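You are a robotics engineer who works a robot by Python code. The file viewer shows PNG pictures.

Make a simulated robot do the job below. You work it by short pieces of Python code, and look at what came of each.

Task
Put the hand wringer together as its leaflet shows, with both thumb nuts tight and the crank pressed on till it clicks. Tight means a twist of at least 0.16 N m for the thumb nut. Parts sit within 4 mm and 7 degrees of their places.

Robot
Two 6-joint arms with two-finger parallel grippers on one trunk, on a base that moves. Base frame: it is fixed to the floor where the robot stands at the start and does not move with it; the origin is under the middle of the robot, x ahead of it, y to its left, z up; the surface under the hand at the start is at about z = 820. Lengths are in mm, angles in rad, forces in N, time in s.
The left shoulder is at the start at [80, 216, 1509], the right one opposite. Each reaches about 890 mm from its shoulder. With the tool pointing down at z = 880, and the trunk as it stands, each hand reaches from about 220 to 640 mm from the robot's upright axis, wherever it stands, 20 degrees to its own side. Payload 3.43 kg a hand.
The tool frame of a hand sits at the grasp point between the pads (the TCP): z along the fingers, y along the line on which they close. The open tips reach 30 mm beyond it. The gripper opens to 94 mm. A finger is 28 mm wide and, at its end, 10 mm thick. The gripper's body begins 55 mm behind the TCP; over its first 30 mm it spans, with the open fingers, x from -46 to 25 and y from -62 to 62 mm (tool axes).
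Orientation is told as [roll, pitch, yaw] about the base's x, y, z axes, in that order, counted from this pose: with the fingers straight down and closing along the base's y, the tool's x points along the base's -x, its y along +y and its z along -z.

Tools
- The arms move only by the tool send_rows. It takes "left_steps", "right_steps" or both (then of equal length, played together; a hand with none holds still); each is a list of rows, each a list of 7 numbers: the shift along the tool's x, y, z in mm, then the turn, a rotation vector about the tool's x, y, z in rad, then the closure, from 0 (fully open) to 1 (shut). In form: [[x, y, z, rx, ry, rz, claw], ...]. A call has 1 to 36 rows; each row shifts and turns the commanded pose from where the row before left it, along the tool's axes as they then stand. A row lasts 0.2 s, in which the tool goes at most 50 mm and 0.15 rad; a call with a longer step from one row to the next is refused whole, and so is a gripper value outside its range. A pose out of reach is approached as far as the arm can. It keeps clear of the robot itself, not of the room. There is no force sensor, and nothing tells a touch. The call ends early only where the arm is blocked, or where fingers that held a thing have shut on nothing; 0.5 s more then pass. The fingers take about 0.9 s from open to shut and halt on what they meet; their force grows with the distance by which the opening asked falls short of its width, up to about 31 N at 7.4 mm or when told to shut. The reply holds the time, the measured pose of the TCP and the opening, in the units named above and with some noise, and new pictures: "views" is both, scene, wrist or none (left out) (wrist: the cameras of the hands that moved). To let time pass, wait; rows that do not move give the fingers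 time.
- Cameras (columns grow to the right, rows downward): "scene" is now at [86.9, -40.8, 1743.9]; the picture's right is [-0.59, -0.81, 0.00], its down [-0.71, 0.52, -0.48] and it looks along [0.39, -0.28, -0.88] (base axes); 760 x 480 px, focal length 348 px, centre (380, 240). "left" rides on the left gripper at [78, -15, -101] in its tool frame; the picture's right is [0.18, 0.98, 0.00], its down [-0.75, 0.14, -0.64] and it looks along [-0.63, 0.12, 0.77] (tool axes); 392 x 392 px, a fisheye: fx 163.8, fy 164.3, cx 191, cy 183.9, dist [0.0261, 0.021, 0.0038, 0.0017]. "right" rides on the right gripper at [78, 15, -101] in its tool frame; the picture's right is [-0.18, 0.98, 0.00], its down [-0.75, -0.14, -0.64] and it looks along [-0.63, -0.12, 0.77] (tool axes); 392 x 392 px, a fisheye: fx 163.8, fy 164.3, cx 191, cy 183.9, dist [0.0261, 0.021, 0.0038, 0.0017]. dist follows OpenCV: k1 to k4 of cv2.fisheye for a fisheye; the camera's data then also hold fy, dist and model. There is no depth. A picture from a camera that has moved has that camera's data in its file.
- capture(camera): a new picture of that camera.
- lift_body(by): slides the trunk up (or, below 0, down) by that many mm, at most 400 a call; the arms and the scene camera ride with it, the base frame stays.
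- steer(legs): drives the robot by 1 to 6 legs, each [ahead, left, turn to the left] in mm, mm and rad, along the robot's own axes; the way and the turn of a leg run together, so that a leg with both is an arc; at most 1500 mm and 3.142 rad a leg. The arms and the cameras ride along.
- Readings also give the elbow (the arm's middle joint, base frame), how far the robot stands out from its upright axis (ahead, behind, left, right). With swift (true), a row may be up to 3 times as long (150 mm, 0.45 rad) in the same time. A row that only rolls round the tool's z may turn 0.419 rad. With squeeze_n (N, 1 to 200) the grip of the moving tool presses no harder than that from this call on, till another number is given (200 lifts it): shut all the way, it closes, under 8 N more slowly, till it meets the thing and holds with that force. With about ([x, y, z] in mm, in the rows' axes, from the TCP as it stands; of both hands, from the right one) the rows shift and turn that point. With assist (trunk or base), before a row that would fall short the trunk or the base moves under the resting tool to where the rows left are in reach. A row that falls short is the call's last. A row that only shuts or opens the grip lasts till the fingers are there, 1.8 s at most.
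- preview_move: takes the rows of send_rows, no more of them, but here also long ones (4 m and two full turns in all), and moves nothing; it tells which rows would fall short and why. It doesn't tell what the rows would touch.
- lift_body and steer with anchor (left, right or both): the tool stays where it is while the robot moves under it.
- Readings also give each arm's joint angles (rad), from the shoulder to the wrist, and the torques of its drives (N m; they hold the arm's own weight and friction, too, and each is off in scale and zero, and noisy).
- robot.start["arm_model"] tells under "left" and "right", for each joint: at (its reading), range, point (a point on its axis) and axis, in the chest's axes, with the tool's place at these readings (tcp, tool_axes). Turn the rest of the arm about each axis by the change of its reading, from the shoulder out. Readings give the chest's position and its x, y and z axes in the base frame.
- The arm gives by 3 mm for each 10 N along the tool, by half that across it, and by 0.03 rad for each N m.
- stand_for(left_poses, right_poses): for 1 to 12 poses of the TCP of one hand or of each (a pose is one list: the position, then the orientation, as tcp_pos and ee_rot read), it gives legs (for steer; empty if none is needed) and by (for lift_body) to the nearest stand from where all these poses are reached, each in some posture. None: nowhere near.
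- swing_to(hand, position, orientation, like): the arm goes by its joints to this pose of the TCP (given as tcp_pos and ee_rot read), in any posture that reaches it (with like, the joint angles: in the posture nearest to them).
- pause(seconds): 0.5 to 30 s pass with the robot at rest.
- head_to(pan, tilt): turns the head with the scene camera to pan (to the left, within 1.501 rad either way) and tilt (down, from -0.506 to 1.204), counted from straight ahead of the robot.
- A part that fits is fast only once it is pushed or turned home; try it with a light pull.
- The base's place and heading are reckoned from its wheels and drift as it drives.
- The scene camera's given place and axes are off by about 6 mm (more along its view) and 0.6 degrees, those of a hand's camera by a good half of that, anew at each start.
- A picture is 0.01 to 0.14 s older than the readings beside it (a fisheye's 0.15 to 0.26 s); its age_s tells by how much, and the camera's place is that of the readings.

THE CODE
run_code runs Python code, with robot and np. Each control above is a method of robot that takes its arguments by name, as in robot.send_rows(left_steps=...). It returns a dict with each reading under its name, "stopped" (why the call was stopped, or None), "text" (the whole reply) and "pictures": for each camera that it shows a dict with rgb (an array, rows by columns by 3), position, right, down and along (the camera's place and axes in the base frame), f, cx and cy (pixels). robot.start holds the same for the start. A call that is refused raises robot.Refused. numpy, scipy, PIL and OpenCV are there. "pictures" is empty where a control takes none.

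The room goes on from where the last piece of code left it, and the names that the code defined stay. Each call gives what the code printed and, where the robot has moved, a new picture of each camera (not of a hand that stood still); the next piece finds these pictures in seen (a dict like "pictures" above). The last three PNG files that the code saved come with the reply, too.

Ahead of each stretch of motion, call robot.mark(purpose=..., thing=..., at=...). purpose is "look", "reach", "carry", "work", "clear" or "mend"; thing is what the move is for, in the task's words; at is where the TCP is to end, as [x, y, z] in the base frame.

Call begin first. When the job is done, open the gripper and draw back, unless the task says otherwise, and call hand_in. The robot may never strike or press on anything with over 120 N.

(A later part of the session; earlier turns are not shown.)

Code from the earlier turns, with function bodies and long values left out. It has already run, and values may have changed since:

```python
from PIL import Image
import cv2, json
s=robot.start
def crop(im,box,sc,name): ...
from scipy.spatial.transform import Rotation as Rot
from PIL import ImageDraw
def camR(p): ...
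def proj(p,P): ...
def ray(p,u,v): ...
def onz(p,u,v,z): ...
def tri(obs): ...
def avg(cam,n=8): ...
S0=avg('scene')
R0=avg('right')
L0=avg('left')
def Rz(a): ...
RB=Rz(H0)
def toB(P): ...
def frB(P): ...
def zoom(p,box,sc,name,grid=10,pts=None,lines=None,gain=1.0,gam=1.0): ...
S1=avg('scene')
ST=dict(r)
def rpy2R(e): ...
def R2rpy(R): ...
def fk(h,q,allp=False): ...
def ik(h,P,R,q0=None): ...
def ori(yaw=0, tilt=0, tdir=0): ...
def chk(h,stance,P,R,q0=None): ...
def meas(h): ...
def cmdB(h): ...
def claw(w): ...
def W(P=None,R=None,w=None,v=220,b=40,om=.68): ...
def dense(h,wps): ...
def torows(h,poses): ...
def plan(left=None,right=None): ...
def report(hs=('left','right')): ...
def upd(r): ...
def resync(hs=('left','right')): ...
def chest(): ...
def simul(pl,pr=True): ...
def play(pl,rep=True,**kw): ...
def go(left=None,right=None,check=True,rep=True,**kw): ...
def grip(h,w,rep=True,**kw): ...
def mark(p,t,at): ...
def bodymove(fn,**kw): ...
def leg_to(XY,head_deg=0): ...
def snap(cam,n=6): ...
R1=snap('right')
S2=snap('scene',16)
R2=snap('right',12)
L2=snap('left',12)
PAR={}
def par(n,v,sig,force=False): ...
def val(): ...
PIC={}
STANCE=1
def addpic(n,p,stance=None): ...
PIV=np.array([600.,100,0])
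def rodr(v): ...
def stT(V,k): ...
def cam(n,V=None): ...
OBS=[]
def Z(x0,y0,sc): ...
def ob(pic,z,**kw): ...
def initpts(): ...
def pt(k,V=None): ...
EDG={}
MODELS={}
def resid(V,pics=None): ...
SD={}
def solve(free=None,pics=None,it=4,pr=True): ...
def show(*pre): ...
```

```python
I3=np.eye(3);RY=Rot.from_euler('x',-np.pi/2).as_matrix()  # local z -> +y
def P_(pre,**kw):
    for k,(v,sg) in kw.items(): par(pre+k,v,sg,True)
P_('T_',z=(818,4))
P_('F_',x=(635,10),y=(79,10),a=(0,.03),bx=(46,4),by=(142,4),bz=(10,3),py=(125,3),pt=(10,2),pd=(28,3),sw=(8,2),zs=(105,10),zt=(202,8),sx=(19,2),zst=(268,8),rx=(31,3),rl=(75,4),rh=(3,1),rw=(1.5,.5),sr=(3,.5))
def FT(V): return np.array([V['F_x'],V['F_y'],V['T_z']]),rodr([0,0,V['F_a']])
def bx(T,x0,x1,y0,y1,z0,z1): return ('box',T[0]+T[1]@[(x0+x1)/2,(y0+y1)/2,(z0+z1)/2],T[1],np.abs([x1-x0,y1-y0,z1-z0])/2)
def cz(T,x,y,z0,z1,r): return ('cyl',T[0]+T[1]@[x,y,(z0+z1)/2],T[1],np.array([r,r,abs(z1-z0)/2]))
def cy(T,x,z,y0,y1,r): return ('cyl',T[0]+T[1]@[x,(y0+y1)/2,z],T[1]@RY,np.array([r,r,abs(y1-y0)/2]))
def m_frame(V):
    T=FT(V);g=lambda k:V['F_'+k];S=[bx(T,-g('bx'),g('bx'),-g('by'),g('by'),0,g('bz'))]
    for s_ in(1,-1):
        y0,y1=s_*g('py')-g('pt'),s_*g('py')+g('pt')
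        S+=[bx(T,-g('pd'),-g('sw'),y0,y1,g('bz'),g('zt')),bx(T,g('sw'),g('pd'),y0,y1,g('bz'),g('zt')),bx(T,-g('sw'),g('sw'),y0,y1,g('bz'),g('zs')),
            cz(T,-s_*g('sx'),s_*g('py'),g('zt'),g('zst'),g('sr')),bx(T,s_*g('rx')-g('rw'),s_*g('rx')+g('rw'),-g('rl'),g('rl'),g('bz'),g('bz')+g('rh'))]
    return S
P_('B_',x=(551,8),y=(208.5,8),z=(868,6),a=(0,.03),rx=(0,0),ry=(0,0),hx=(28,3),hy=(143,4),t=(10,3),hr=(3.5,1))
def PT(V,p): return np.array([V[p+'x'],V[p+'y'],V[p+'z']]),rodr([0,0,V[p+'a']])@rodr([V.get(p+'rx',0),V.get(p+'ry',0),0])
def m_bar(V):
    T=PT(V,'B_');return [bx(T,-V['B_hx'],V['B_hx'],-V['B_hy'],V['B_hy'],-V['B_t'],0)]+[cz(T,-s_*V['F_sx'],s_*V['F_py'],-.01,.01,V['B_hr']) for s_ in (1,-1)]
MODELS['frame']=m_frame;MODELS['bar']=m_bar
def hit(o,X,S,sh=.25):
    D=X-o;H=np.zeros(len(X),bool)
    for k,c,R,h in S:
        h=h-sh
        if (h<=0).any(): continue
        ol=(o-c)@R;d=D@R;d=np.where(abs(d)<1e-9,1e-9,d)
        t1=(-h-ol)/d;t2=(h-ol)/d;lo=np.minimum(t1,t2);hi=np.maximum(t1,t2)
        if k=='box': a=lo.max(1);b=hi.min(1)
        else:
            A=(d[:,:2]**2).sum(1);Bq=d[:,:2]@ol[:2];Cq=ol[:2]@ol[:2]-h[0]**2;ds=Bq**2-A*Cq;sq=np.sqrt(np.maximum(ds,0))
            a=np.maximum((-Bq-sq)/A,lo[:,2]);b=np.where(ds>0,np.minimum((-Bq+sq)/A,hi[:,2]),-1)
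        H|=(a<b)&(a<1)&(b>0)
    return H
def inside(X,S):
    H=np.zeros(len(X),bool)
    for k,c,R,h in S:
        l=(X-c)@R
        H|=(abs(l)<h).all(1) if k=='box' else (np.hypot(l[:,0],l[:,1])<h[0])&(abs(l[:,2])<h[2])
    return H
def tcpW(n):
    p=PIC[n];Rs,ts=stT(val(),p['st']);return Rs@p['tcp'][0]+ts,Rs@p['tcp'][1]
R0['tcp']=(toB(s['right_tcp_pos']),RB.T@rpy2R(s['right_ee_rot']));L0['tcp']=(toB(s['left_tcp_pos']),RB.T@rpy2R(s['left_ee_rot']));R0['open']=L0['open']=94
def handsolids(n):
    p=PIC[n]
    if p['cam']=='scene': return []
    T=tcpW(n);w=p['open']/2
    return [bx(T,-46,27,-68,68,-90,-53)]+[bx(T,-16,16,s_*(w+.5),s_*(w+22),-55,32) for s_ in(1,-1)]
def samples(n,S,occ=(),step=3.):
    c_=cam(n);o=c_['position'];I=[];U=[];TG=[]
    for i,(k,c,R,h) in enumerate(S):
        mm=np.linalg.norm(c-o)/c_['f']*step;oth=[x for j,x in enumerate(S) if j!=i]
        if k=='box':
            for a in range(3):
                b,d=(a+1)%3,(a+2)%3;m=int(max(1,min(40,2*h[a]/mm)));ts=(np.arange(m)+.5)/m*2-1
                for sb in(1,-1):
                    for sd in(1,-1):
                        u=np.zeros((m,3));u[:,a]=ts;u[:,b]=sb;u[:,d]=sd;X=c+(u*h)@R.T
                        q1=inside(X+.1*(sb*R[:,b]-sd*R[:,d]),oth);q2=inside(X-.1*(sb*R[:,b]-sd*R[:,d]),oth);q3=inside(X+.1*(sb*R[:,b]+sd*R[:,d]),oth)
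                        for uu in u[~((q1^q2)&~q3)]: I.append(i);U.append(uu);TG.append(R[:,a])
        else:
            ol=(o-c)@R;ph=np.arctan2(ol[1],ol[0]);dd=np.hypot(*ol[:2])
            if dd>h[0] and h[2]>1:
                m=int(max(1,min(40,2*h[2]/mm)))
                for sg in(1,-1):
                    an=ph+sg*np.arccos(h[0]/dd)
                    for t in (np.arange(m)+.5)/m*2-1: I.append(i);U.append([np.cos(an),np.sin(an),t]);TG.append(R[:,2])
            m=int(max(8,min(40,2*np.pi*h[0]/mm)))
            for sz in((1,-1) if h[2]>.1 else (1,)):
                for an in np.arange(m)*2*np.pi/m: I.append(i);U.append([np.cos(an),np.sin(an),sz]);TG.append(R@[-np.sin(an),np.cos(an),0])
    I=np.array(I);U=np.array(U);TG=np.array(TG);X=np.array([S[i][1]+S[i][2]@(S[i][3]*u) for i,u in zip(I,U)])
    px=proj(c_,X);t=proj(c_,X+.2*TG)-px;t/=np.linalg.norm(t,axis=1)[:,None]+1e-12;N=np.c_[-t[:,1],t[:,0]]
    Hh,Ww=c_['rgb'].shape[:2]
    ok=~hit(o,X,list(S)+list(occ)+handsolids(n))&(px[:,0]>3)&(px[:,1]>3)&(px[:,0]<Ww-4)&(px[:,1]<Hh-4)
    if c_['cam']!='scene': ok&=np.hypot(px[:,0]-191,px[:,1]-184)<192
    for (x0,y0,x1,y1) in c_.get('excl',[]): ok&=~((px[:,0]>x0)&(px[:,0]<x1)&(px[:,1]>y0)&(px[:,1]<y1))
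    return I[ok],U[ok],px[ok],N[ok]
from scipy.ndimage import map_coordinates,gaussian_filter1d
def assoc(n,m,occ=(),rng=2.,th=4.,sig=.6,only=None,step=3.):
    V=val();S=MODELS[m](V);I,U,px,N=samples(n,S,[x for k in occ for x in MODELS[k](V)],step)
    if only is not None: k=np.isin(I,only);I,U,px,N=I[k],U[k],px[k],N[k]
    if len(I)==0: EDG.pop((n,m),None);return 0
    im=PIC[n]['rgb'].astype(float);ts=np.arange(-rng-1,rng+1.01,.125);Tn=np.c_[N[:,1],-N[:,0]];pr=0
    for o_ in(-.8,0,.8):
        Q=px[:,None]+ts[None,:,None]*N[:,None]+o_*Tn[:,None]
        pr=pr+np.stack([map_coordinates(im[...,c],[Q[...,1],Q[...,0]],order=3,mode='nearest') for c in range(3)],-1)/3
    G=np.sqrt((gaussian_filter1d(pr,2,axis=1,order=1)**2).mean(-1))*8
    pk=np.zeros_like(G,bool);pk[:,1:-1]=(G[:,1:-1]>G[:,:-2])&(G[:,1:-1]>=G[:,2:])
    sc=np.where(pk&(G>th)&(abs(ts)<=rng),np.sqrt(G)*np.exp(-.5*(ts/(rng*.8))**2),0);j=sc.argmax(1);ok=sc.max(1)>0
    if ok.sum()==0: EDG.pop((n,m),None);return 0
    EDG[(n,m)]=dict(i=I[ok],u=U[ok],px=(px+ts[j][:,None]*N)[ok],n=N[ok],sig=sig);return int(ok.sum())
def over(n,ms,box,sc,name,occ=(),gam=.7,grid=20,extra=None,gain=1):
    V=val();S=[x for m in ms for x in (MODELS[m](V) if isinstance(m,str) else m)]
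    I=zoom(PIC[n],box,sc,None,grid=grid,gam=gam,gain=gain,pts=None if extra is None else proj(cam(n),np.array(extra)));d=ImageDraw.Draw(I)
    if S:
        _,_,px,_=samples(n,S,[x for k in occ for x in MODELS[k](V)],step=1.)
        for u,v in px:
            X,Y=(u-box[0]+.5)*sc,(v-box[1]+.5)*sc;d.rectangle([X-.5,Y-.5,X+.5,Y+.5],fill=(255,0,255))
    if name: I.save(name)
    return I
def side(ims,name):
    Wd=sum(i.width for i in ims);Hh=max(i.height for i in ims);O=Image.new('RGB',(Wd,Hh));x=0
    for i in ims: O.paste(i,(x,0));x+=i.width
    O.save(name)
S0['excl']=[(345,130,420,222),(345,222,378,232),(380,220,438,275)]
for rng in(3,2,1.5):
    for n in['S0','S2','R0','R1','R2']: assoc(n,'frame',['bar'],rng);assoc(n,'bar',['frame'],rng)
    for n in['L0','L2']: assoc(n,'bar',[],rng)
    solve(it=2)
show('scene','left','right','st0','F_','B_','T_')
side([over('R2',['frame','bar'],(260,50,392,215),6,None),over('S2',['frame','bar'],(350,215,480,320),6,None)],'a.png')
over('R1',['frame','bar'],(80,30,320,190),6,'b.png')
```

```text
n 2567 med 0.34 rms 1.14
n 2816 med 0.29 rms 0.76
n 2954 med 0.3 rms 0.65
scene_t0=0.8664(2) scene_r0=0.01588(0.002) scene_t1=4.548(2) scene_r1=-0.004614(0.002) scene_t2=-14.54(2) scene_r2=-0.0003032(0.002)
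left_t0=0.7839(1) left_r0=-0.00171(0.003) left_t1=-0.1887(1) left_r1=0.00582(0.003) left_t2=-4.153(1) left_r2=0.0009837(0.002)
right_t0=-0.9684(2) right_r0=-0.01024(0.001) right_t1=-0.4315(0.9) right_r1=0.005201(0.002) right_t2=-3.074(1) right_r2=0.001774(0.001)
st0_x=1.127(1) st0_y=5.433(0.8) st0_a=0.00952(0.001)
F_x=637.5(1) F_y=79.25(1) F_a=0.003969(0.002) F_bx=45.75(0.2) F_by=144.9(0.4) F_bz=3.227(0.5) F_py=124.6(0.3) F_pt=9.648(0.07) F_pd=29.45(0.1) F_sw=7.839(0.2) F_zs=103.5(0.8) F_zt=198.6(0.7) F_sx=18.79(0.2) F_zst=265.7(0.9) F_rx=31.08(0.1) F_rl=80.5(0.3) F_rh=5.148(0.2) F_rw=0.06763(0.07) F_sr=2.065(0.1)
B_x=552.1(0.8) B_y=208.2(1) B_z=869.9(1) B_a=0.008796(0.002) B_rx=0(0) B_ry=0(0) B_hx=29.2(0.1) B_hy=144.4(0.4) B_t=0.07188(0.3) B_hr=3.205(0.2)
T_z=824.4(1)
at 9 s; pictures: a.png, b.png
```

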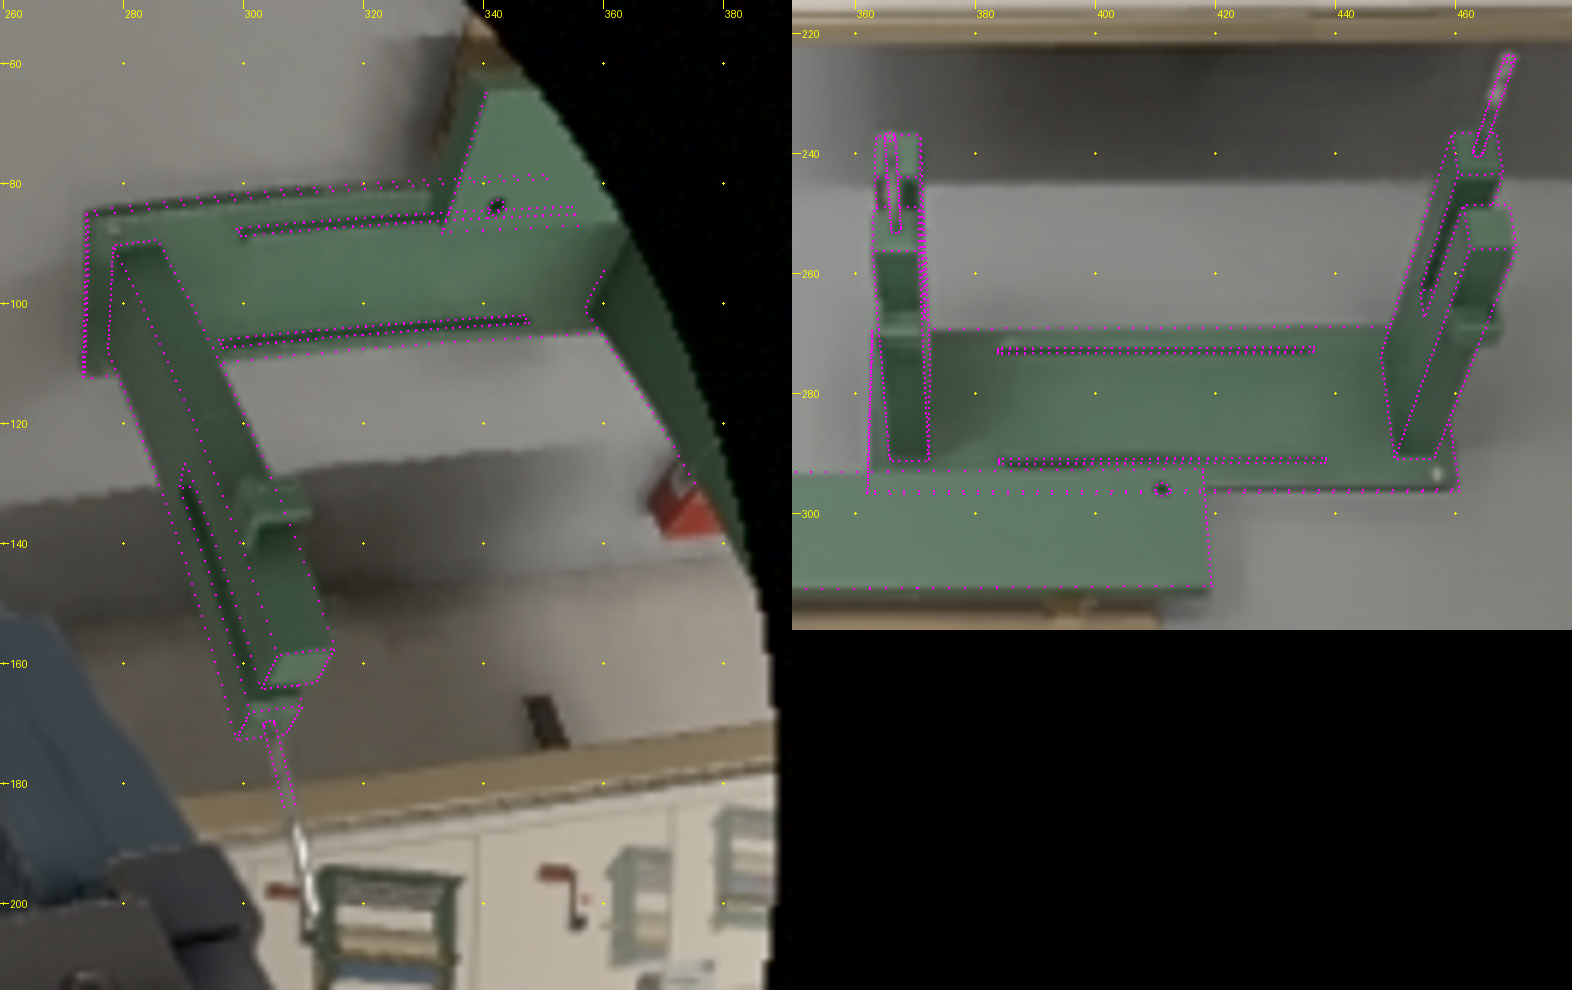

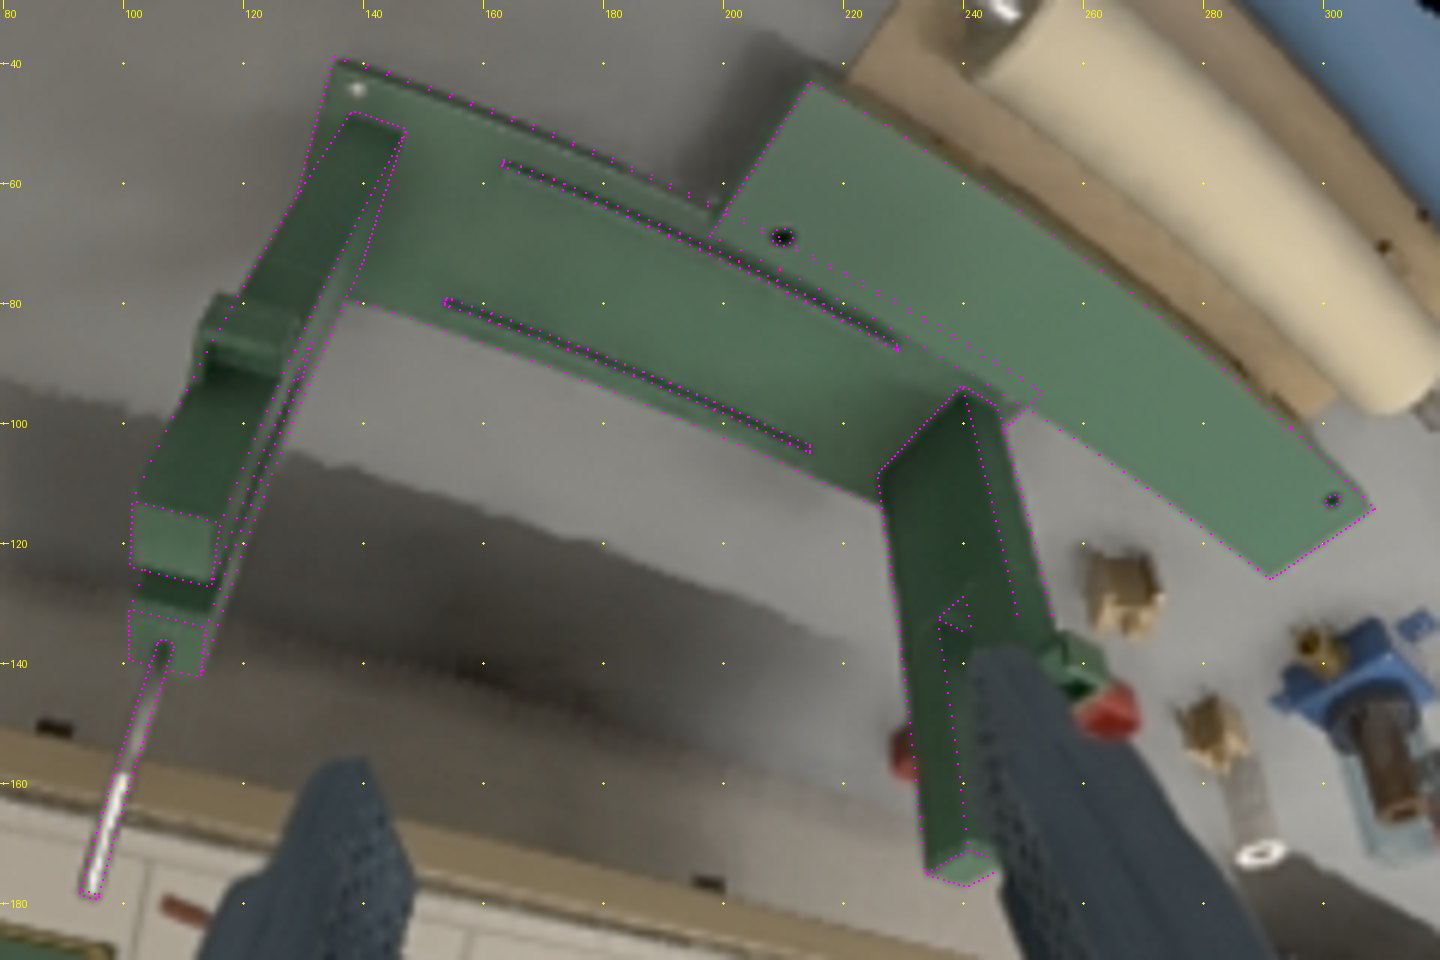

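```python
from scipy.spatial import cKDTree
for c in['scene','left','right']:
    par(c+'_f',0,.004);par(c+'_cx',-.25,.5);par(c+'_cy',-.25,.5)
_cam=cam
def cam(n,V=None):
    V=V or val();q=_cam(n,V);c=q['cam'];k=1+V[c+'_f'];q['f']*=k
    if 'fy' in q: q['fy']*=k
    q['cx']+=V[c+'_cx'];q['cy']+=V[c+'_cy'];return q
_samples=samples
def samples(n,S,occ=(),step=3.):
    I,U,px,N=_samples(n,S,occ,step)
    if step<=1 or len(I)==0: return I,U,px,N
    I2,U2,p2,N2=_samples(n,S,occ,1.);tr=cKDTree(p2);ok=np.ones(len(I),bool)
    for a,js in enumerate(tr.query_ball_point(px,3.)):
        for j in js:
            d=abs((p2[j]-px[a])@N[a])
            if abs(N2[j]@N[a])>.97 and .35<d<1.5: ok[a]=False;break
    return I[ok],U[ok],px[ok],N[ok]
def wts(pics=None):
    w=[np.ones(2*sum(1 for o in OBS if pics is None or o[0] in pics))]
    for (n,m),e in EDG.items():
        if pics is None or n in pics: w.append(np.full(len(e['i']),e.get('w',.35)))
    return np.concatenate(w)
def solve(free=None,pics=None,it=2,pr=True):
    names=[k for k in PAR if (free is None or any(k.startswith(f) for f in free)) and PAR[k][2]>0]
    if pics is not None: names=[k for k in names if not(k[0]=='p' and k[1:].rsplit('_',1)[0] in PIC and k[1:].rsplit('_',1)[0] not in pics)]
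    w0=wts(pics)
    for _ in range(it):
        V=val();r0=resid(V,pics);J=np.zeros((len(r0),len(names)))
        sg=np.array([PAR[k][2] for k in names])
        for j,k in enumerate(names):
            d=sg[j]*1e-3;V[k]+=d;J[:,j]=(resid(V,pics)-r0)/1e-3;V[k]-=d
        z0=np.array([(PAR[k][0]-PAR[k][1]) for k in names])/sg;dz=np.zeros(len(names))
        for _2 in range(12):
            rr=r0+J@dz;w=w0/(1+(rr/max(1.3,6-_2))**2)
            A=J.T@(J*w[:,None])+np.eye(len(names));dz=-np.linalg.solve(A,J.T@(w*r0)+z0)
        for j,k in enumerate(names): PAR[k][0]+=dz[j]*sg[j]
    SD.update(dict(zip(names,np.sqrt(np.diag(np.linalg.inv(A)))*sg)))
    r0=resid(val(),pics)
    if pr: print('n',len(r0),'med',np.round(np.median(abs(r0)),2),'rms',np.round(np.sqrt((r0**2).mean()),2))
def show(*pre):
    for f in pre: print(f,' '.join(f'{k[len(f):]}={PAR[k][0]:.{4 if PAR[k][2]<.19 and abs(PAR[k][0])<.5 else 2}f}({SD.get(k,0):.1g})' for k in PAR if k.startswith(f) and PAR[k][2]>0))
P_('F_',bz=(8,1.5),rw=(1.5,.1),rh=(4,.5),zt=(202,5),zst=(270,5),zs=(108,5));P_('B_',t=(12,2));P_('T_',z=(820,3))
c=cam('L2');z=Z(130,10,6)
for nm,xy,zz in[('rim',(364,143),838),('rim',(596,192),838),('rim',(384,942),838),('rim',(222,922),838),('fl',(383,173),821),('fl',(559,214),821),('fl',(376,905),821),('fl',(244,882),821),('g',(95,131),828),('g',(143,131),828),('g',(136,991),828),('g',(166,991),828)]: print(nm,onz(c,*z(*xy),zz))
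c2=cam('S2');z2=Z(220,215,8)
print(tri([(c,*z(384,942)),(c2,*z2(600,925))]),tri([(c,*z(222,922)),(c2,*z2(553,1080))]))
z3=Z(300,215,6)
print('rollers',tri([(c,*z(351,1159)),(c2,*z3(160,698))]),tri([(c,*z(166,1153)),(c2,*z3(150,855))]))
for xy in[(73,698),(163,698),(637,696),(655,696),(727,696),(766,696),(53,855),(150,855),(642,855),(740,854),(400,645),(400,752),(400,799),(400,913)]: print(xy,onz(c2,*z3(*xy),850))
for rng in(2,1.5):
    for n in['S0','S2','R0','R1','R2']: assoc(n,'frame',['bar'],rng);assoc(n,'bar',['frame'],rng)
    for n in['L0','L2']: assoc(n,'bar',[],rng)
    solve()
show('scene','left','right','st0','F_','B_','T_')
```

```text
rim [460.468 631.841 838.   ]
rim [516.458 626.491 838.   ]
rim [482.91  402.126 838.   ]
rim [429.807 406.755 838.   ]
fl [465.606 627.537 821.   ]
fl [511.041 621.989 821.   ]
fl [480.258 405.621 821.   ]
fl [435.383 412.036 821.   ]
g [394.133 636.14  828.   ]
g [406.189 635.671 828.   ]
g [396.823 369.312 828.   ]
g [407.811 369.927 828.   ]
(array([483.045, 403.883, 840.871]), [array([0.2, 0.1]), array([-0. ,  0.1])]) (array([430.113, 410.872, 843.891]), [array([-0.2, -0.1]), array([ 0.1, -0.2])])
rollers (array([477.173, 315.076, 853.157]), [array([-0.1, -0. ]), array([ 0. , -0.1])]) (array([407.703, 313.135, 853.117]), [array([-0.1, -0. ]), array([ 0. , -0.1])])
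(73, 698) [478.113 354.79  850.   ]
(163, 698) [478.131 314.275 850.   ]
(637, 696) [479.156 101.062 850.   ]
(655, 696) [479.159  92.969 850.   ]
(727, 696) [479.174  60.601 850.   ]
(766, 696) [479.182  43.072 850.   ]
(53, 855) [408.432 355.503 850.   ]
(150, 855) [408.462 313.686 850.   ]
(642, 855) [408.615 101.789 850.   ]
(740, 854) [409.07   59.593 850.   ]
(400, 645) [503.102 208.243 850.   ]
(400, 752) [453.543 207.053 850.   ]
(400, 799) [432.693 206.552 850.   ]
(400, 913) [384.283 205.39  850.   ]
n 1678 med 0.29 rms 0.87
n 1590 med 0.25 rms 0.65
scene _t0=2.04(2) _r0=0.0113(0.003) _t1=0.00(3) _r1=-0.0065(0.003) _t2=-10.94(4) _r2=0.0011(0.002) _f=-0.0029(0.003) _cx=-0.13(0.5) _cy=-0.24(0.5)
left _t0=0.03(1) _r0=-0.0009(0.003) _t1=-0.68(1) _r1=0.0052(0.003) _t2=-3.50(2) _r2=0.0014(0.003) _f=-0.0008(0.003) _cx=-0.42(0.5) _cy=-0.24(0.5)
right _t0=-1.12(2) _r0=-0.0072(0.003) _t1=-0.60(1) _r1=0.0034(0.003) _t2=-3.18(1) _r2=0.0021(0.002) _f=0.0010(0.003) _cx=-0.64(0.4) _cy=-0.35(0.4)
st0 _x=1.34(1) _y=5.86(0.9) _a=0.0090(0.002)
F_ x=637.29(1) y=79.79(1) a=0.0046(0.003) bx=44.14(0.4) by=144.02(0.6) bz=8.25(0.9) py=124.57(0.3) pt=9.60(0.1) pd=29.59(0.2) sw=7.75(0.3) zs=106.83(1) zt=201.69(1) sx=18.70(0.4) zst=268.59(1) rx=33.75(0.4) rl=79.32(0.6) rh=3.94(0.5) rw=1.49(0.1) sr=2.19(0.2)
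B_ x=551.71(1) y=208.90(1) z=870.00(1) a=0.0086(0.003) hx=29.17(0.2) hy=144.32(0.5) t=12.34(0.8) hr=3.25(0.3)
T_ z=821.25(1)
at 9 s; pictures: none, as the robot has not moved
```

```python
ta=np.radians(-8.0);tc=np.array([472.6,516.8,0]);tdir=np.array([-np.sin(ta),np.cos(ta),0])
gp=tc-25*tdir
mark('reach','drip tray',gp+[0,0,859])
go(left=[W(gp+[0,0,900],ori(-98),w=74)])
addpic('L3',snap('left'))
zoom(PIC['L3'],(90,0,392,240),5,'a.png',grid=20)
```

```text
left B [469.1 491.  900. ] rpy [  0.1   0.  -97.9] err [ 0. -1.  0.] [-0.02 -0.11  0.11] open 73.6 
   q [0.314, 0.0, 0.0, 1.56, 0.0, -1.557, -2.021] tau [-2.22, 10.49, 1.44, 7.91, 0.2, -0.37, 0.13]
at 10 s; pictures: scene, left, a.png
```

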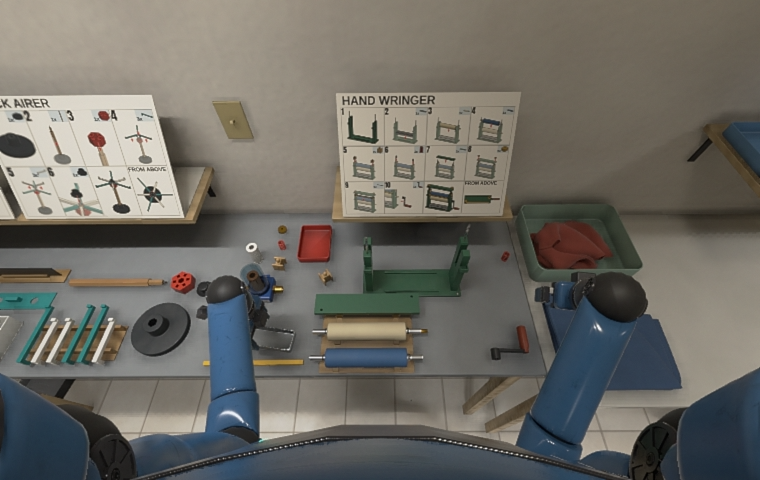

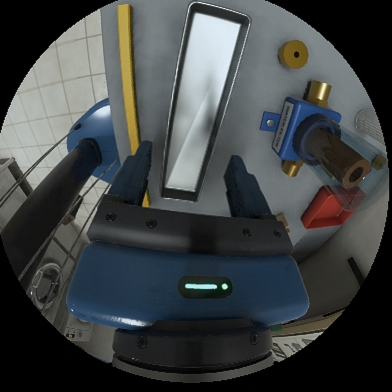

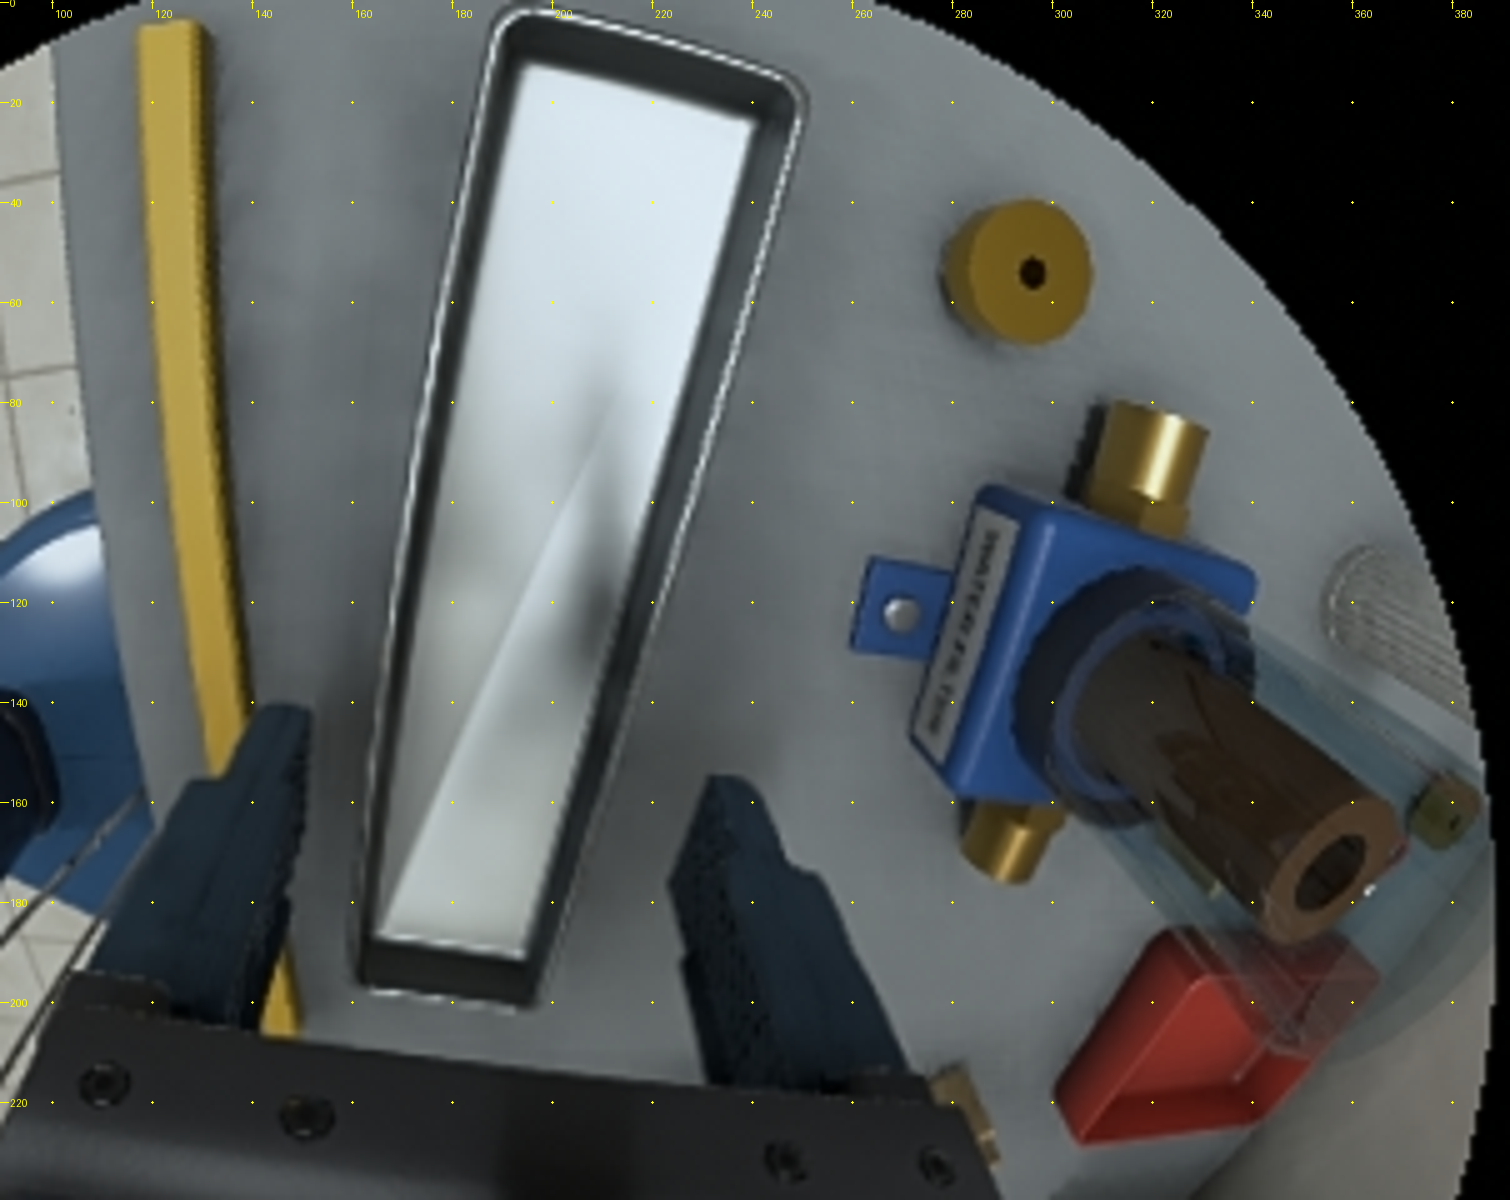

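```python
addpic('S3',snap('scene'))
ob('L3',Z(90,0,5),n1=(1032,273),tab=(901,615),br=(1330,872),n2=(1453,823),f1=(524,63),f2=(757,122),f3=(525,959),f4=(378,937))
ob('L2',Z(130,10,6),f1=(383,173),f2=(559,214),f3=(376,905),f4=(244,882))
initpts()
P_('G_',x=(401,4),y=(503,5),a=(0.008,.03),hx=(6,2),hy=(132,4),h=(8,3))
def m_guard(V):
    T=(np.array([V['G_x'],V['G_y'],V['T_z']]),rodr([0,0,V['G_a']]));return [bx(T,-V['G_hx'],V['G_hx'],-V['G_hy'],V['G_hy'],0,V['G_h'])]
P_('N_',x1=(569,3),y1=(603,3),x2=(834,3),y2=(498,3),r=(15,2),h=(10,2))
O0=(np.zeros(3),I3)
def m_nuts(V): return [cz(O0,V['N_x'+i],V['N_y'+i],V['T_z'],V['T_z']+V['N_h'],V['N_r']) for i in '12']
MODELS['guard']=m_guard;MODELS['nuts']=m_nuts
S2['excl']=[(175,245,243,440)];PIC['S3']['excl']=[(208,270,257,440)]
for rng in(2.5,1.5):
    for n in['S0','S2','L0','L2','L3','R0','R1']: assoc(n,'guard',[],rng,th=8)
    for n in['S0','L2','L3']: assoc(n,'nuts',[],rng)
    solve()
show('scene','left','right','st0','F_','G_','N_','T_')
F=[pt('f%d'%i) for i in(1,2,3,4)];print(np.array(F),np.mean(F,0),pt('n1'),pt('n2'))
z=Z(90,0,5);c=cam('L3')
for xy in[(660,34),(450,1003),(425,400),(712,400),(372,800),(592,800)]: print([onz(c,*z(*xy),zz) for zz in(838,842)])
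def intool(n,u,v,ax,valu):
    c=cam(n);P,R=tcpW(n);o=R.T@(c['position']-P);d=R.T@ray(c,u,v);return o+d*(valu-o[ax])/d[ax]
for xy in[(712,775),(668,880),(312,707),(303,810)]: print(intool('L3',*z(*xy),2,30))
side([zoom(PIC['L3'],(100,125,280,225),6,None,gam=.5)],'a.png')
side([zoom(S0,(110,150,210,240),8,None,gam=.6),zoom(PIC['S3'],(185,265,300,370),7,None,gam=.6)],'b.png')
```

```text
n 2037 med 0.26 rms 0.67
n 2033 med 0.25 rms 0.64
scene _t0=1.49(2) _r0=0.0107(0.003) _t1=-0.17(2) _r1=-0.0056(0.002) _t2=-11.32(4) _r2=0.0014(0.002) _f=-0.0025(0.003) _cx=-0.11(0.5) _cy=-0.21(0.5)
left _t0=-0.22(1) _r0=-0.0012(0.003) _t1=-0.72(1) _r1=0.0061(0.003) _t2=-3.58(1) _r2=0.0006(0.002) _f=-0.0004(0.003) _cx=-0.38(0.5) _cy=-0.07(0.4)
right _t0=-1.34(1) _r0=-0.0071(0.003) _t1=-0.73(1) _r1=0.0036(0.003) _t2=-3.22(1) _r2=0.0017(0.002) _f=0.0011(0.003) _cx=-0.61(0.4) _cy=-0.32(0.4)
st0 _x=0.97(1) _y=5.86(0.9) _a=0.0078(0.002)
F_ x=636.89(1) y=79.49(1) a=0.0039(0.003) bx=44.15(0.4) by=144.03(0.6) bz=7.94(0.8) py=124.56(0.3) pt=9.61(0.1) pd=29.57(0.2) sw=7.75(0.3) zs=106.55(1) zt=201.36(0.9) sx=18.73(0.4) zst=268.29(1) rx=33.72(0.4) rl=79.33(0.6) rh=3.94(0.5) rw=1.49(0.1) sr=2.19(0.2)
G_ x=401.25(0.7) y=505.24(0.9) a=0.0088(0.003) hx=5.43(0.1) hy=130.82(0.8) h=9.53(0.8)
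N_ x1=568.21(0.9) y1=604.46(0.8) x2=834.43(2) y2=498.27(1) r=14.72(0.2) h=12.35(0.8)
T_ z=821.45(1)
[[464.676 626.532 829.647]
 [508.927 621.707 826.324]
 [478.707 407.951 823.044]
 [434.595 413.628 821.886]] [471.726 517.454 825.225] [568.338 604.578 833.362] [833.417 498.079 834.674]
[array([487.383, 631.601, 838.   ]), array([486.792, 630.189, 842.   ])]
[array([456.701, 403.461, 838.   ]), array([456.851, 407.564, 842.   ])]
[array([449.627, 561.006, 838.   ]), array([449.949, 561.3  , 842.   ])]
[array([503.792, 565.213, 838.   ]), array([502.804, 565.406, 842.   ])]
[array([437.58 , 470.821, 838.   ]), array([438.192, 473.296, 842.   ])]
[array([489.736, 473.089, 838.   ]), array([489.087, 475.509, 842.   ])]
[13.658 36.226 30.   ]
[-12.001  35.367  30.   ]
[ 13.79 -39.23  30.  ]
[ -8.59  -39.714  30.   ]
at 10 s; pictures: a.png, b.png
```

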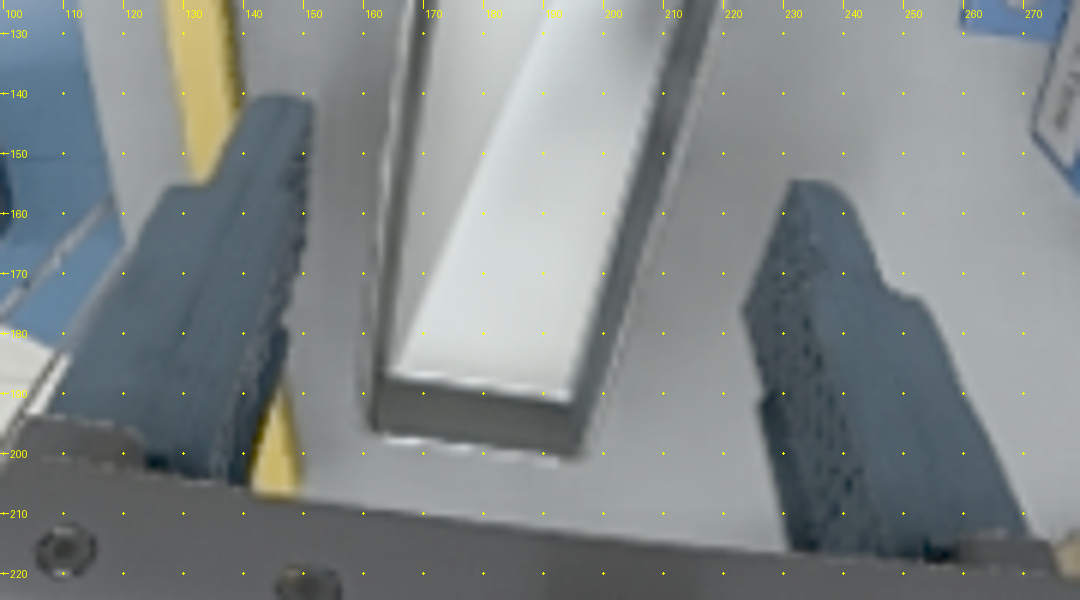

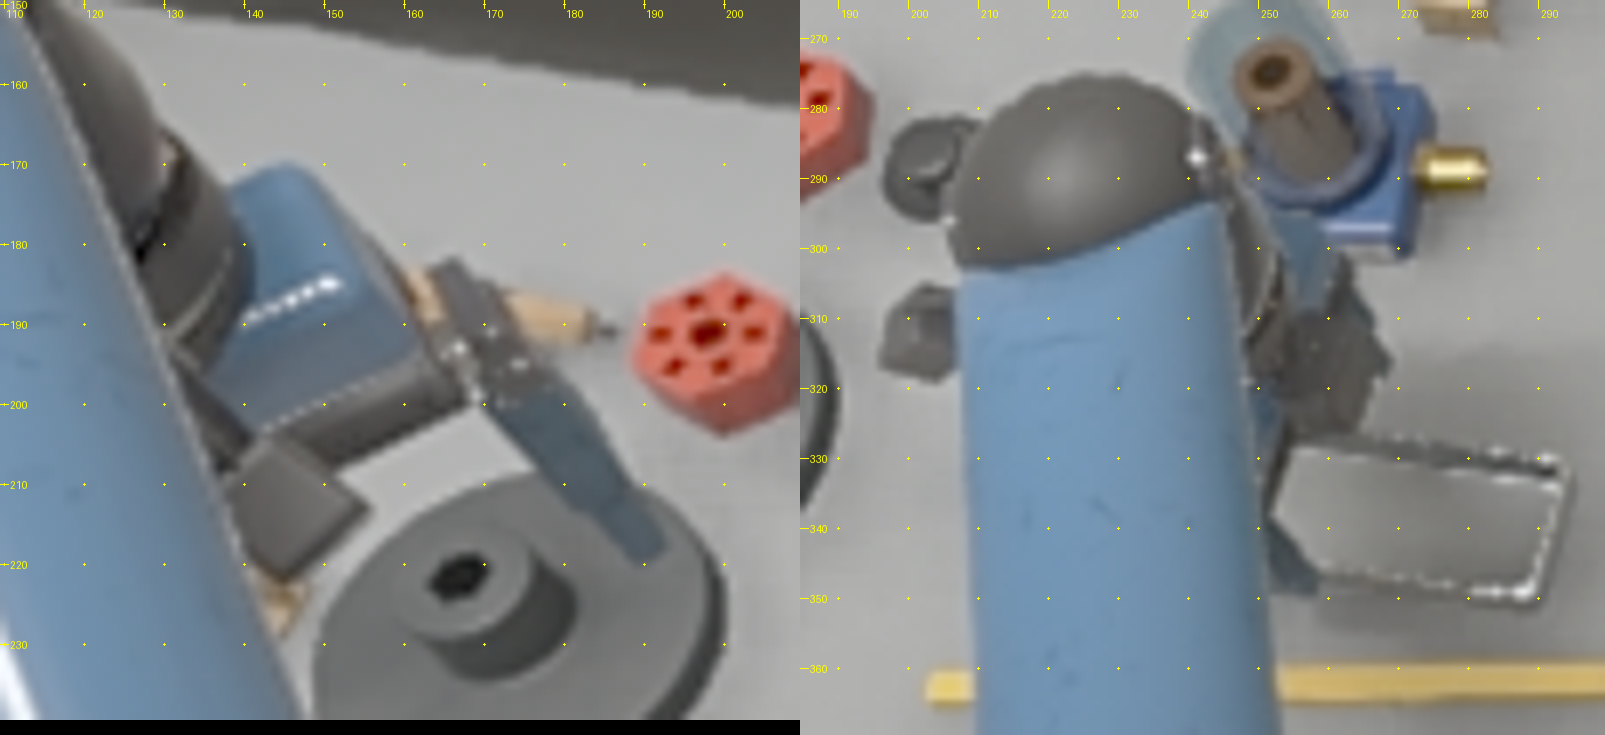

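```python
P_('H_',xs=(22,6),ya=(42,6),yb=(25,6),za=(-62,6),zb=(-62,6),fx=(13.7,.5),fg=(.3,.7),fz=(30,.5))
TOB=[]
def tob(pic,z,L):
    for k,sg,xy in L: TOB.append((pic,k,sg,*z(*xy)))
tob('L3',Z(90,0,5),[('a',-1,(104,1084)),('b',-1,(307,1117)),('b',1,(785,1161)),('a',1,(936,1167)),('f',1,(711,774)),('f',-1,(312,707))])
tob('L2',Z(130,10,6),[('f',1,(670,880))])
tob('R2',Z(170,0,6),[('b',1,(389,1335)),('a',1,(630,1293))])
tob('R0',Z(0,0,3),[('a',-1,(323,701)),('b',-1,(416,697))])
tob('R0',Z(0,30,5),[('f',-1,(706,630)),('f',1,(1210,545))])
_resid=resid;_wts=wts
def tres(V):
    o=[]
    for n,k,sg,u,v in TOB:
        p=PIC[n];X=[V['H_fx'],sg*(p['open']/2+V['H_fg']),V['H_fz']] if k=='f' else [V['H_xs'],sg*V['H_y'+k],V['H_z'+k]]
        Rs,ts=stT(V,p['st']);o.append((proj(cam(n,V),Rs@(p['tcp'][0]+p['tcp'][1]@X)+ts)-[u,v])/.4)
    return np.ravel(o)
def resid(V,pics=None): return np.r_[_resid(V,pics),tres(V)] if pics is None else _resid(V,pics)
def wts(pics=None): return np.r_[_wts(pics),np.ones(2*len(TOB))] if pics is None else _wts(pics)
for n in['L0','L2','L3','R0','R1','R2']: p=PIC[n];print(n,p['tcp'][1].T@(p['P0']-p['tcp'][0]),Rot.from_matrix(p['tcp'][1].T@p['R0']).as_rotvec())
solve(free=['H_'],it=4);solve(it=3)
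print(tres(val()).reshape(-1,2).T*.4)
show('scene','left','right','st0','F_','G_','N_','T_','H_')
F=[pt('f%d'%i) for i in(1,2,3,4)];print(np.array(F),np.mean(F,0))
c=cam('L3');E=np.array([onz(c,*z(*xy),840) for xy in[(660,34),(450,1003),(425,400),(712,400),(372,800),(592,800)]]);print(E,E[:2].mean(0),E[2:4].mean(0),E[4:].mean(0))
```

```text
L0 [  79.5  -12.8 -101.5] [-0.579 -0.481  1.323]
L2 [  76.598  -14.573 -100.724] [-0.583 -0.485  1.325]
L3 [  77.808  -16.582 -101.233] [-0.579 -0.481  1.326]
R0 [  77.296   14.398 -101.969] [-0.505 -0.608  1.676]
R1 [  77.434   14.473 -100.364] [-0.503 -0.609  1.676]
R2 [  76.416   14.399 -101.089] [-0.506 -0.608  1.675]
n 2059 med 0.25 rms 0.73
n 2059 med 0.26 rms 0.65
[[ 0.142 -0.075  0.036  0.056  0.496  0.231 -0.349 -0.072  0.151  0.077  0.065 -0.515 -0.27 ]
 [-0.155 -0.149  0.263  0.135  0.145  0.151 -1.569 -0.013  0.065 -0.043 -0.042 -0.079 -0.038]]
scene _t0=1.65(2) _r0=0.0110(0.003) _t1=0.46(2) _r1=-0.0053(0.002) _t2=-10.51(3) _r2=0.0030(0.001) _f=-0.0028(0.003) _cx=-0.15(0.5) _cy=-0.22(0.5)
left _t0=1.41(0.4) _r0=-0.0009(0.003) _t1=-0.38(0.6) _r1=0.0042(0.003) _t2=-3.07(1) _r2=0.0014(0.002) _f=-0.0011(0.002) _cx=-0.14(0.4) _cy=-0.03(0.4)
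right _t0=-1.57(0.3) _r0=-0.0070(0.003) _t1=-1.69(0.6) _r1=0.0027(0.003) _t2=-3.26(0.9) _r2=0.0025(0.001) _f=0.0009(0.002) _cx=-0.58(0.4) _cy=-0.39(0.4)
st0 _x=1.34(0.5) _y=6.04(0.7) _a=0.0070(0.002)
F_ x=636.74(0.7) y=78.88(0.6) a=0.0015(0.002) bx=44.12(0.4) by=143.89(0.5) bz=8.02(0.8) py=124.46(0.2) pt=9.60(0.1) pd=29.54(0.2) sw=7.74(0.3) zs=106.51(1) zt=201.21(0.7) sx=18.70(0.4) zst=268.04(1) rx=33.70(0.4) rl=79.25(0.6) rh=3.94(0.5) rw=1.49(0.1) sr=2.19(0.2)
G_ x=402.13(0.3) y=505.09(0.8) a=0.0064(0.002) hx=5.47(0.1) hy=130.98(0.7) h=9.29(0.8)
N_ x1=569.52(0.6) y1=603.89(0.6) x2=834.88(1) y2=497.32(1) r=14.71(0.2) h=12.52(0.8)
T_ z=821.09(1)
H_ xs=23.80(1) ya=39.23(0.8) yb=21.51(0.4) za=-63.45(0.9) zb=-63.45(0.9) fx=13.55(0.4) fg=0.90(0.3) fz=29.93(0.5)
[[466.06  626.4   828.78 ]
 [510.236 621.219 826.382]
 [479.491 408.113 823.586]
 [435.492 413.73  822.316]] [472.82  517.366 825.266]
[[488.529 630.428 840.   ]
 [457.705 405.202 840.   ]
 [451.101 560.789 840.   ]
 [504.589 564.831 840.   ]
 [438.988 471.738 840.   ]
 [490.503 473.912 840.   ]] [473.117 517.815 840.   ] [477.845 562.81  840.   ] [464.746 472.825 840.   ]
at 10 s; pictures: none, as the robot has not moved
```

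```python
for c in['left','scene']:
    for i in range(4):
        p=robot.capture(camera=c)['pictures'][c];print(c,p['position'],p['along'],p['right'])
print(s['pictures']['left']['position'],L0['position'],s['pictures']['right']['position'],R0['position'])
for h in['left','right']:
    for st in(s,ST):
        P,R=fk(h,st[h+'_joint angles']);Rc=np.array(st['chest axes']).T;print(h,toB(Rc@P+st['chest position']),toB(st[h+'_tcp_pos']))
for n in['L0','L2','L3','R0','R1','R2']:
    p=PIC[n];print(n,p['P0']-p['tcp'][1]@[78,-15 if n[0]=='L' else 15,-101],p['tcp'][0],p.get('cmd',[0])[0])
print(ST['chest position'],ST['chest axes'],ST['robot x, y, heading'],S2['position'],PIC['S3']['position'],robot.capture(camera='right')['pictures']['right']['position'],R2['position'])
```

```text
left [ 733.3   46.4 1001.2] [-0.449 -0.458 -0.767] [ 0.712 -0.702  0.002]
left [ 733.3   46.4 1001.2] [-0.449 -0.458 -0.767] [ 0.712 -0.702  0.002]
left [ 733.3   46.4 1001.2] [-0.449 -0.458 -0.767] [ 0.712 -0.702  0.002]
left [ 733.3   46.4 1001.2] [-0.449 -0.458 -0.767] [ 0.712 -0.702  0.002]
scene [ 230.    -1.3 1750.8] [ 0.378 -0.41  -0.83 ] [-0.735 -0.678 -0.   ]
scene [ 230.    -1.3 1750.8] [ 0.378 -0.41  -0.83 ] [-0.735 -0.678 -0.   ]
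scene [ 230.    -1.3 1750.8] [ 0.378 -0.41  -0.83 ] [-0.735 -0.678 -0.   ]
scene [ 230.    -1.3 1750.8] [ 0.378 -0.41  -0.83 ] [-0.735 -0.678 -0.   ]
[ 574.5   97.4 1266.8] [ 574.5   97.4 1266.8] [ 424.8 -305.7 1101.5] [ 424.8 -305.7 1101.5]
left [ 361.644  553.561 1166.232] [ 362.529  555.367 1165.3  ]
left [468.723 493.385 900.878] [469.142 491.005 900.   ]
right [ 576.497  151.25  1000.495] [575.959 152.001 999.7  ]
right [ 450.898 -211.727 1110.874] [ 450.334 -212.403 1110.2  ]
L0 [ 359.895  555.757 1165.8  ] [ 362.529  555.367 1165.3  ] 0
L2 [ 468.265  500.274 1001.019] [ 468.005  501.716 1001.3  ] [468.378 501.235 999.9  ]
L3 [467.549 491.031 900.23 ] [469.142 491.005 900.   ] [469.121 492.043 900.   ]
R0 [ 576.877  152.109 1000.671] [575.959 152.001 999.7  ] 0
R1 [ 551.396   37.051 1110.44 ] [ 550.43   37.04 1110.7 ] [ 550.531   36.265 1110.   ]
R2 [ 451.658 -213.102 1111.038] [ 450.401 -212.33  1110.2  ] [ 452.397 -212.674 1109.4  ]
[158.7, 77.0, 1508.4] [[0.6769, -0.7361, -0.0001], [0.7361, 0.6769, 0.0001], [0.0, -0.0001, 1.0]] [156.4, 75.7, -0.832] [ 230.1   -1.3 1750.8] [ 230.    -1.3 1750.8] [ 108.4 -367.7 1165.5] [ 108.5 -367.6 1165.5]
at 10 s; pictures: none, as the robot has not moved
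```

```python
TC={'left':(np.array([78.,-14.7,-101.1]),rodr([-.5803,-.4823,1.3247])),'right':(np.array([77.5,14.5,-101.1]),rodr([-.5047,-.6083,1.6757]))}
def rmean(*Rs): return Rot.from_matrix(np.array(Rs)).mean().as_matrix()
_addpic=addpic
def prep(n):
    p=PIC[n]
    if p['cam']=='scene':
        for i in range(3): par(f'p{n}_r{i}',0,.001,True);par(f'p{n}_t{i}',0,.6,True)
        return
    t,Rc=TC[p['cam']];R=rmean(p['tcp'][1],p['R0']@Rc.T);p['T']=((p['tcp'][0]+p['P0']-R@t)/2,R)
    for i in range(3): par(f'p{n}_r{i}',0,.002,True);par(f'p{n}_t{i}',0,.6,True)
def addpic(n,p,stance=None): _addpic(n,p,stance);prep(n);return p
for n in PIC: prep(n)
def tcpW(n,V=None):
    V=V or val();p=PIC[n];Rs,ts=stT(V,p['st']);P,R=p['T']
    return Rs@P+ts+[V[f'p{n}_t{i}'] for i in range(3)],rodr([V[f'p{n}_r{i}'] for i in range(3)])@Rs@R
_cam2=cam
def cam(n,V=None):
    V=V or val();p=PIC[n];c=p['cam']
    if c=='scene': return _cam2(n,V)
    P,R=tcpW(n,V);t,Rc=TC[c];P=P+R@(t+Rc@[V[f'{c}_t{i}'] for i in range(3)]);R=R@Rc@rodr([V[f'{c}_r{i}'] for i in range(3)])
    q=dict(p);k=1+V[c+'_f'];q.update(position=P,right=R[:,0],down=R[:,1],along=R[:,2],f=p['f']*k,fy=p['fy']*k,cx=p['cx']+V[c+'_cx'],cy=p['cy']+V[c+'_cy']);return q
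solve(it=3)
print(tres(val()).reshape(-1,2).T*.4)
show('scene','left','right','st0','F_','G_','N_','T_','H_')
c=cam('L3');E=np.array([onz(c,*z(*xy),840) for xy in[(660,34),(450,1003),(425,400),(712,400),(372,800),(592,800)]]);print(E[:2].mean(0),E[2:4].mean(0),E[4:].mean(0),tcpW('L3')[0],np.mean([pt('f%d'%i) for i in(1,2,3,4)],0))
d=E[2:4].mean(0)-E[4:].mean(0);ta=np.arctan2(-d[0],d[1]);tdir=d/np.linalg.norm(d);print(np.degrees(ta))
tc=E[:2].mean(0);nrm=np.array([tdir[1],-tdir[0],0]);tc=tc+nrm*((E[2:].mean(0)-tc)@nrm)
gp=tc-25*tdir;gp[2]=858;gp+=cmdB('left')[0]-tcpW('L3')[0];print(gp)
go(left=[W(gp,ori(-90+np.degrees(ta)),v=110)])
grip('left',0,squeeze_n=25)
addpic('L4',snap('left'));
```

```text
n 2059 med 0.25 rms 0.63
[[ 0.069 -0.069  0.052  0.011  0.2    0.195 -0.248 -0.064  0.065  0.014  0.085 -0.241 -0.063]
 [-0.151 -0.13   0.251  0.101  0.17   0.171 -1.037 -0.034  0.074 -0.024 -0.03  -0.019 -0.055]]
scene _t0=1.46(2) _r0=0.0106(0.003) _t1=0.01(2) _r1=-0.0046(0.002) _t2=-11.29(4) _r2=0.0042(0.002) _f=-0.0028(0.003) _cx=-0.13(0.5) _cy=-0.23(0.5)
left _t0=0.53(0.6) _r0=-0.0020(0.003) _t1=-0.97(0.8) _r1=0.0046(0.003) _t2=-2.70(1) _r2=0.0025(0.002) _f=0.0000(0.003) _cx=-0.35(0.4) _cy=-0.17(0.4)
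right _t0=-1.46(0.5) _r0=-0.0071(0.003) _t1=-1.57(0.7) _r1=0.0008(0.003) _t2=-2.99(1) _r2=0.0031(0.002) _f=0.0008(0.002) _cx=-0.49(0.4) _cy=-0.28(0.4)
st0 _x=0.92(0.7) _y=5.54(0.9) _a=0.0077(0.002)
F_ x=636.78(0.9) y=78.16(0.7) a=0.0004(0.002) bx=44.20(0.4) by=144.13(0.5) bz=7.81(0.8) py=124.67(0.2) pt=9.61(0.1) pd=29.59(0.2) sw=7.75(0.3) zs=106.33(1) zt=201.49(0.8) sx=18.73(0.4) zst=268.64(1) rx=33.74(0.4) rl=79.38(0.6) rh=3.94(0.5) rw=1.50(0.1) sr=2.19(0.2)
G_ x=402.36(0.4) y=505.06(0.9) a=0.0065(0.003) hx=5.47(0.2) hy=130.73(0.7) h=9.29(0.8)
N_ x1=569.63(0.6) y1=603.84(0.6) x2=835.73(2) y2=497.16(1) r=14.70(0.2) h=12.57(0.8)
T_ z=820.47(1)
H_ xs=23.93(1) ya=39.27(0.8) yb=21.54(0.5) za=-62.95(1) zb=-62.95(1) fx=13.64(0.4) fg=0.65(0.4) fz=29.98(0.5)
[473.302 517.674 840.   ] [477.934 562.677 840.   ] [465.042 472.914 840.   ] [468.246 491.279 900.205] [473.188 518.304 824.542]
-8.173326089062316
[468.828 493.95  857.795]
left B [468.5 493.9 858.4] rpy [  0.1  -0.1 -97.8] err [-0.3 -0.1  0.6] [-0.13 -0.1   0.34] open 73.6 
   q [0.321, 0.024, 0.0, 1.398, 0.002, -1.422, -2.026] tau [-2.02, 10.57, 1.5, 7.63, 0.16, -0.29, 0.27]
left B [468.5 493.7 858.9] rpy [  0.1  -0.1 -98.2] err [-0.4 -0.3  1.1] [-0.06 -0.05 -0.  ] open 55.6 
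   q [0.321, 0.024, 0.0, 1.4, 0.002, -1.424, -2.033] tau [-2.01, 11.31, 1.6, 7.98, 0.2, -0.3, 0.25]
at 12 s; pictures: scene, left
```

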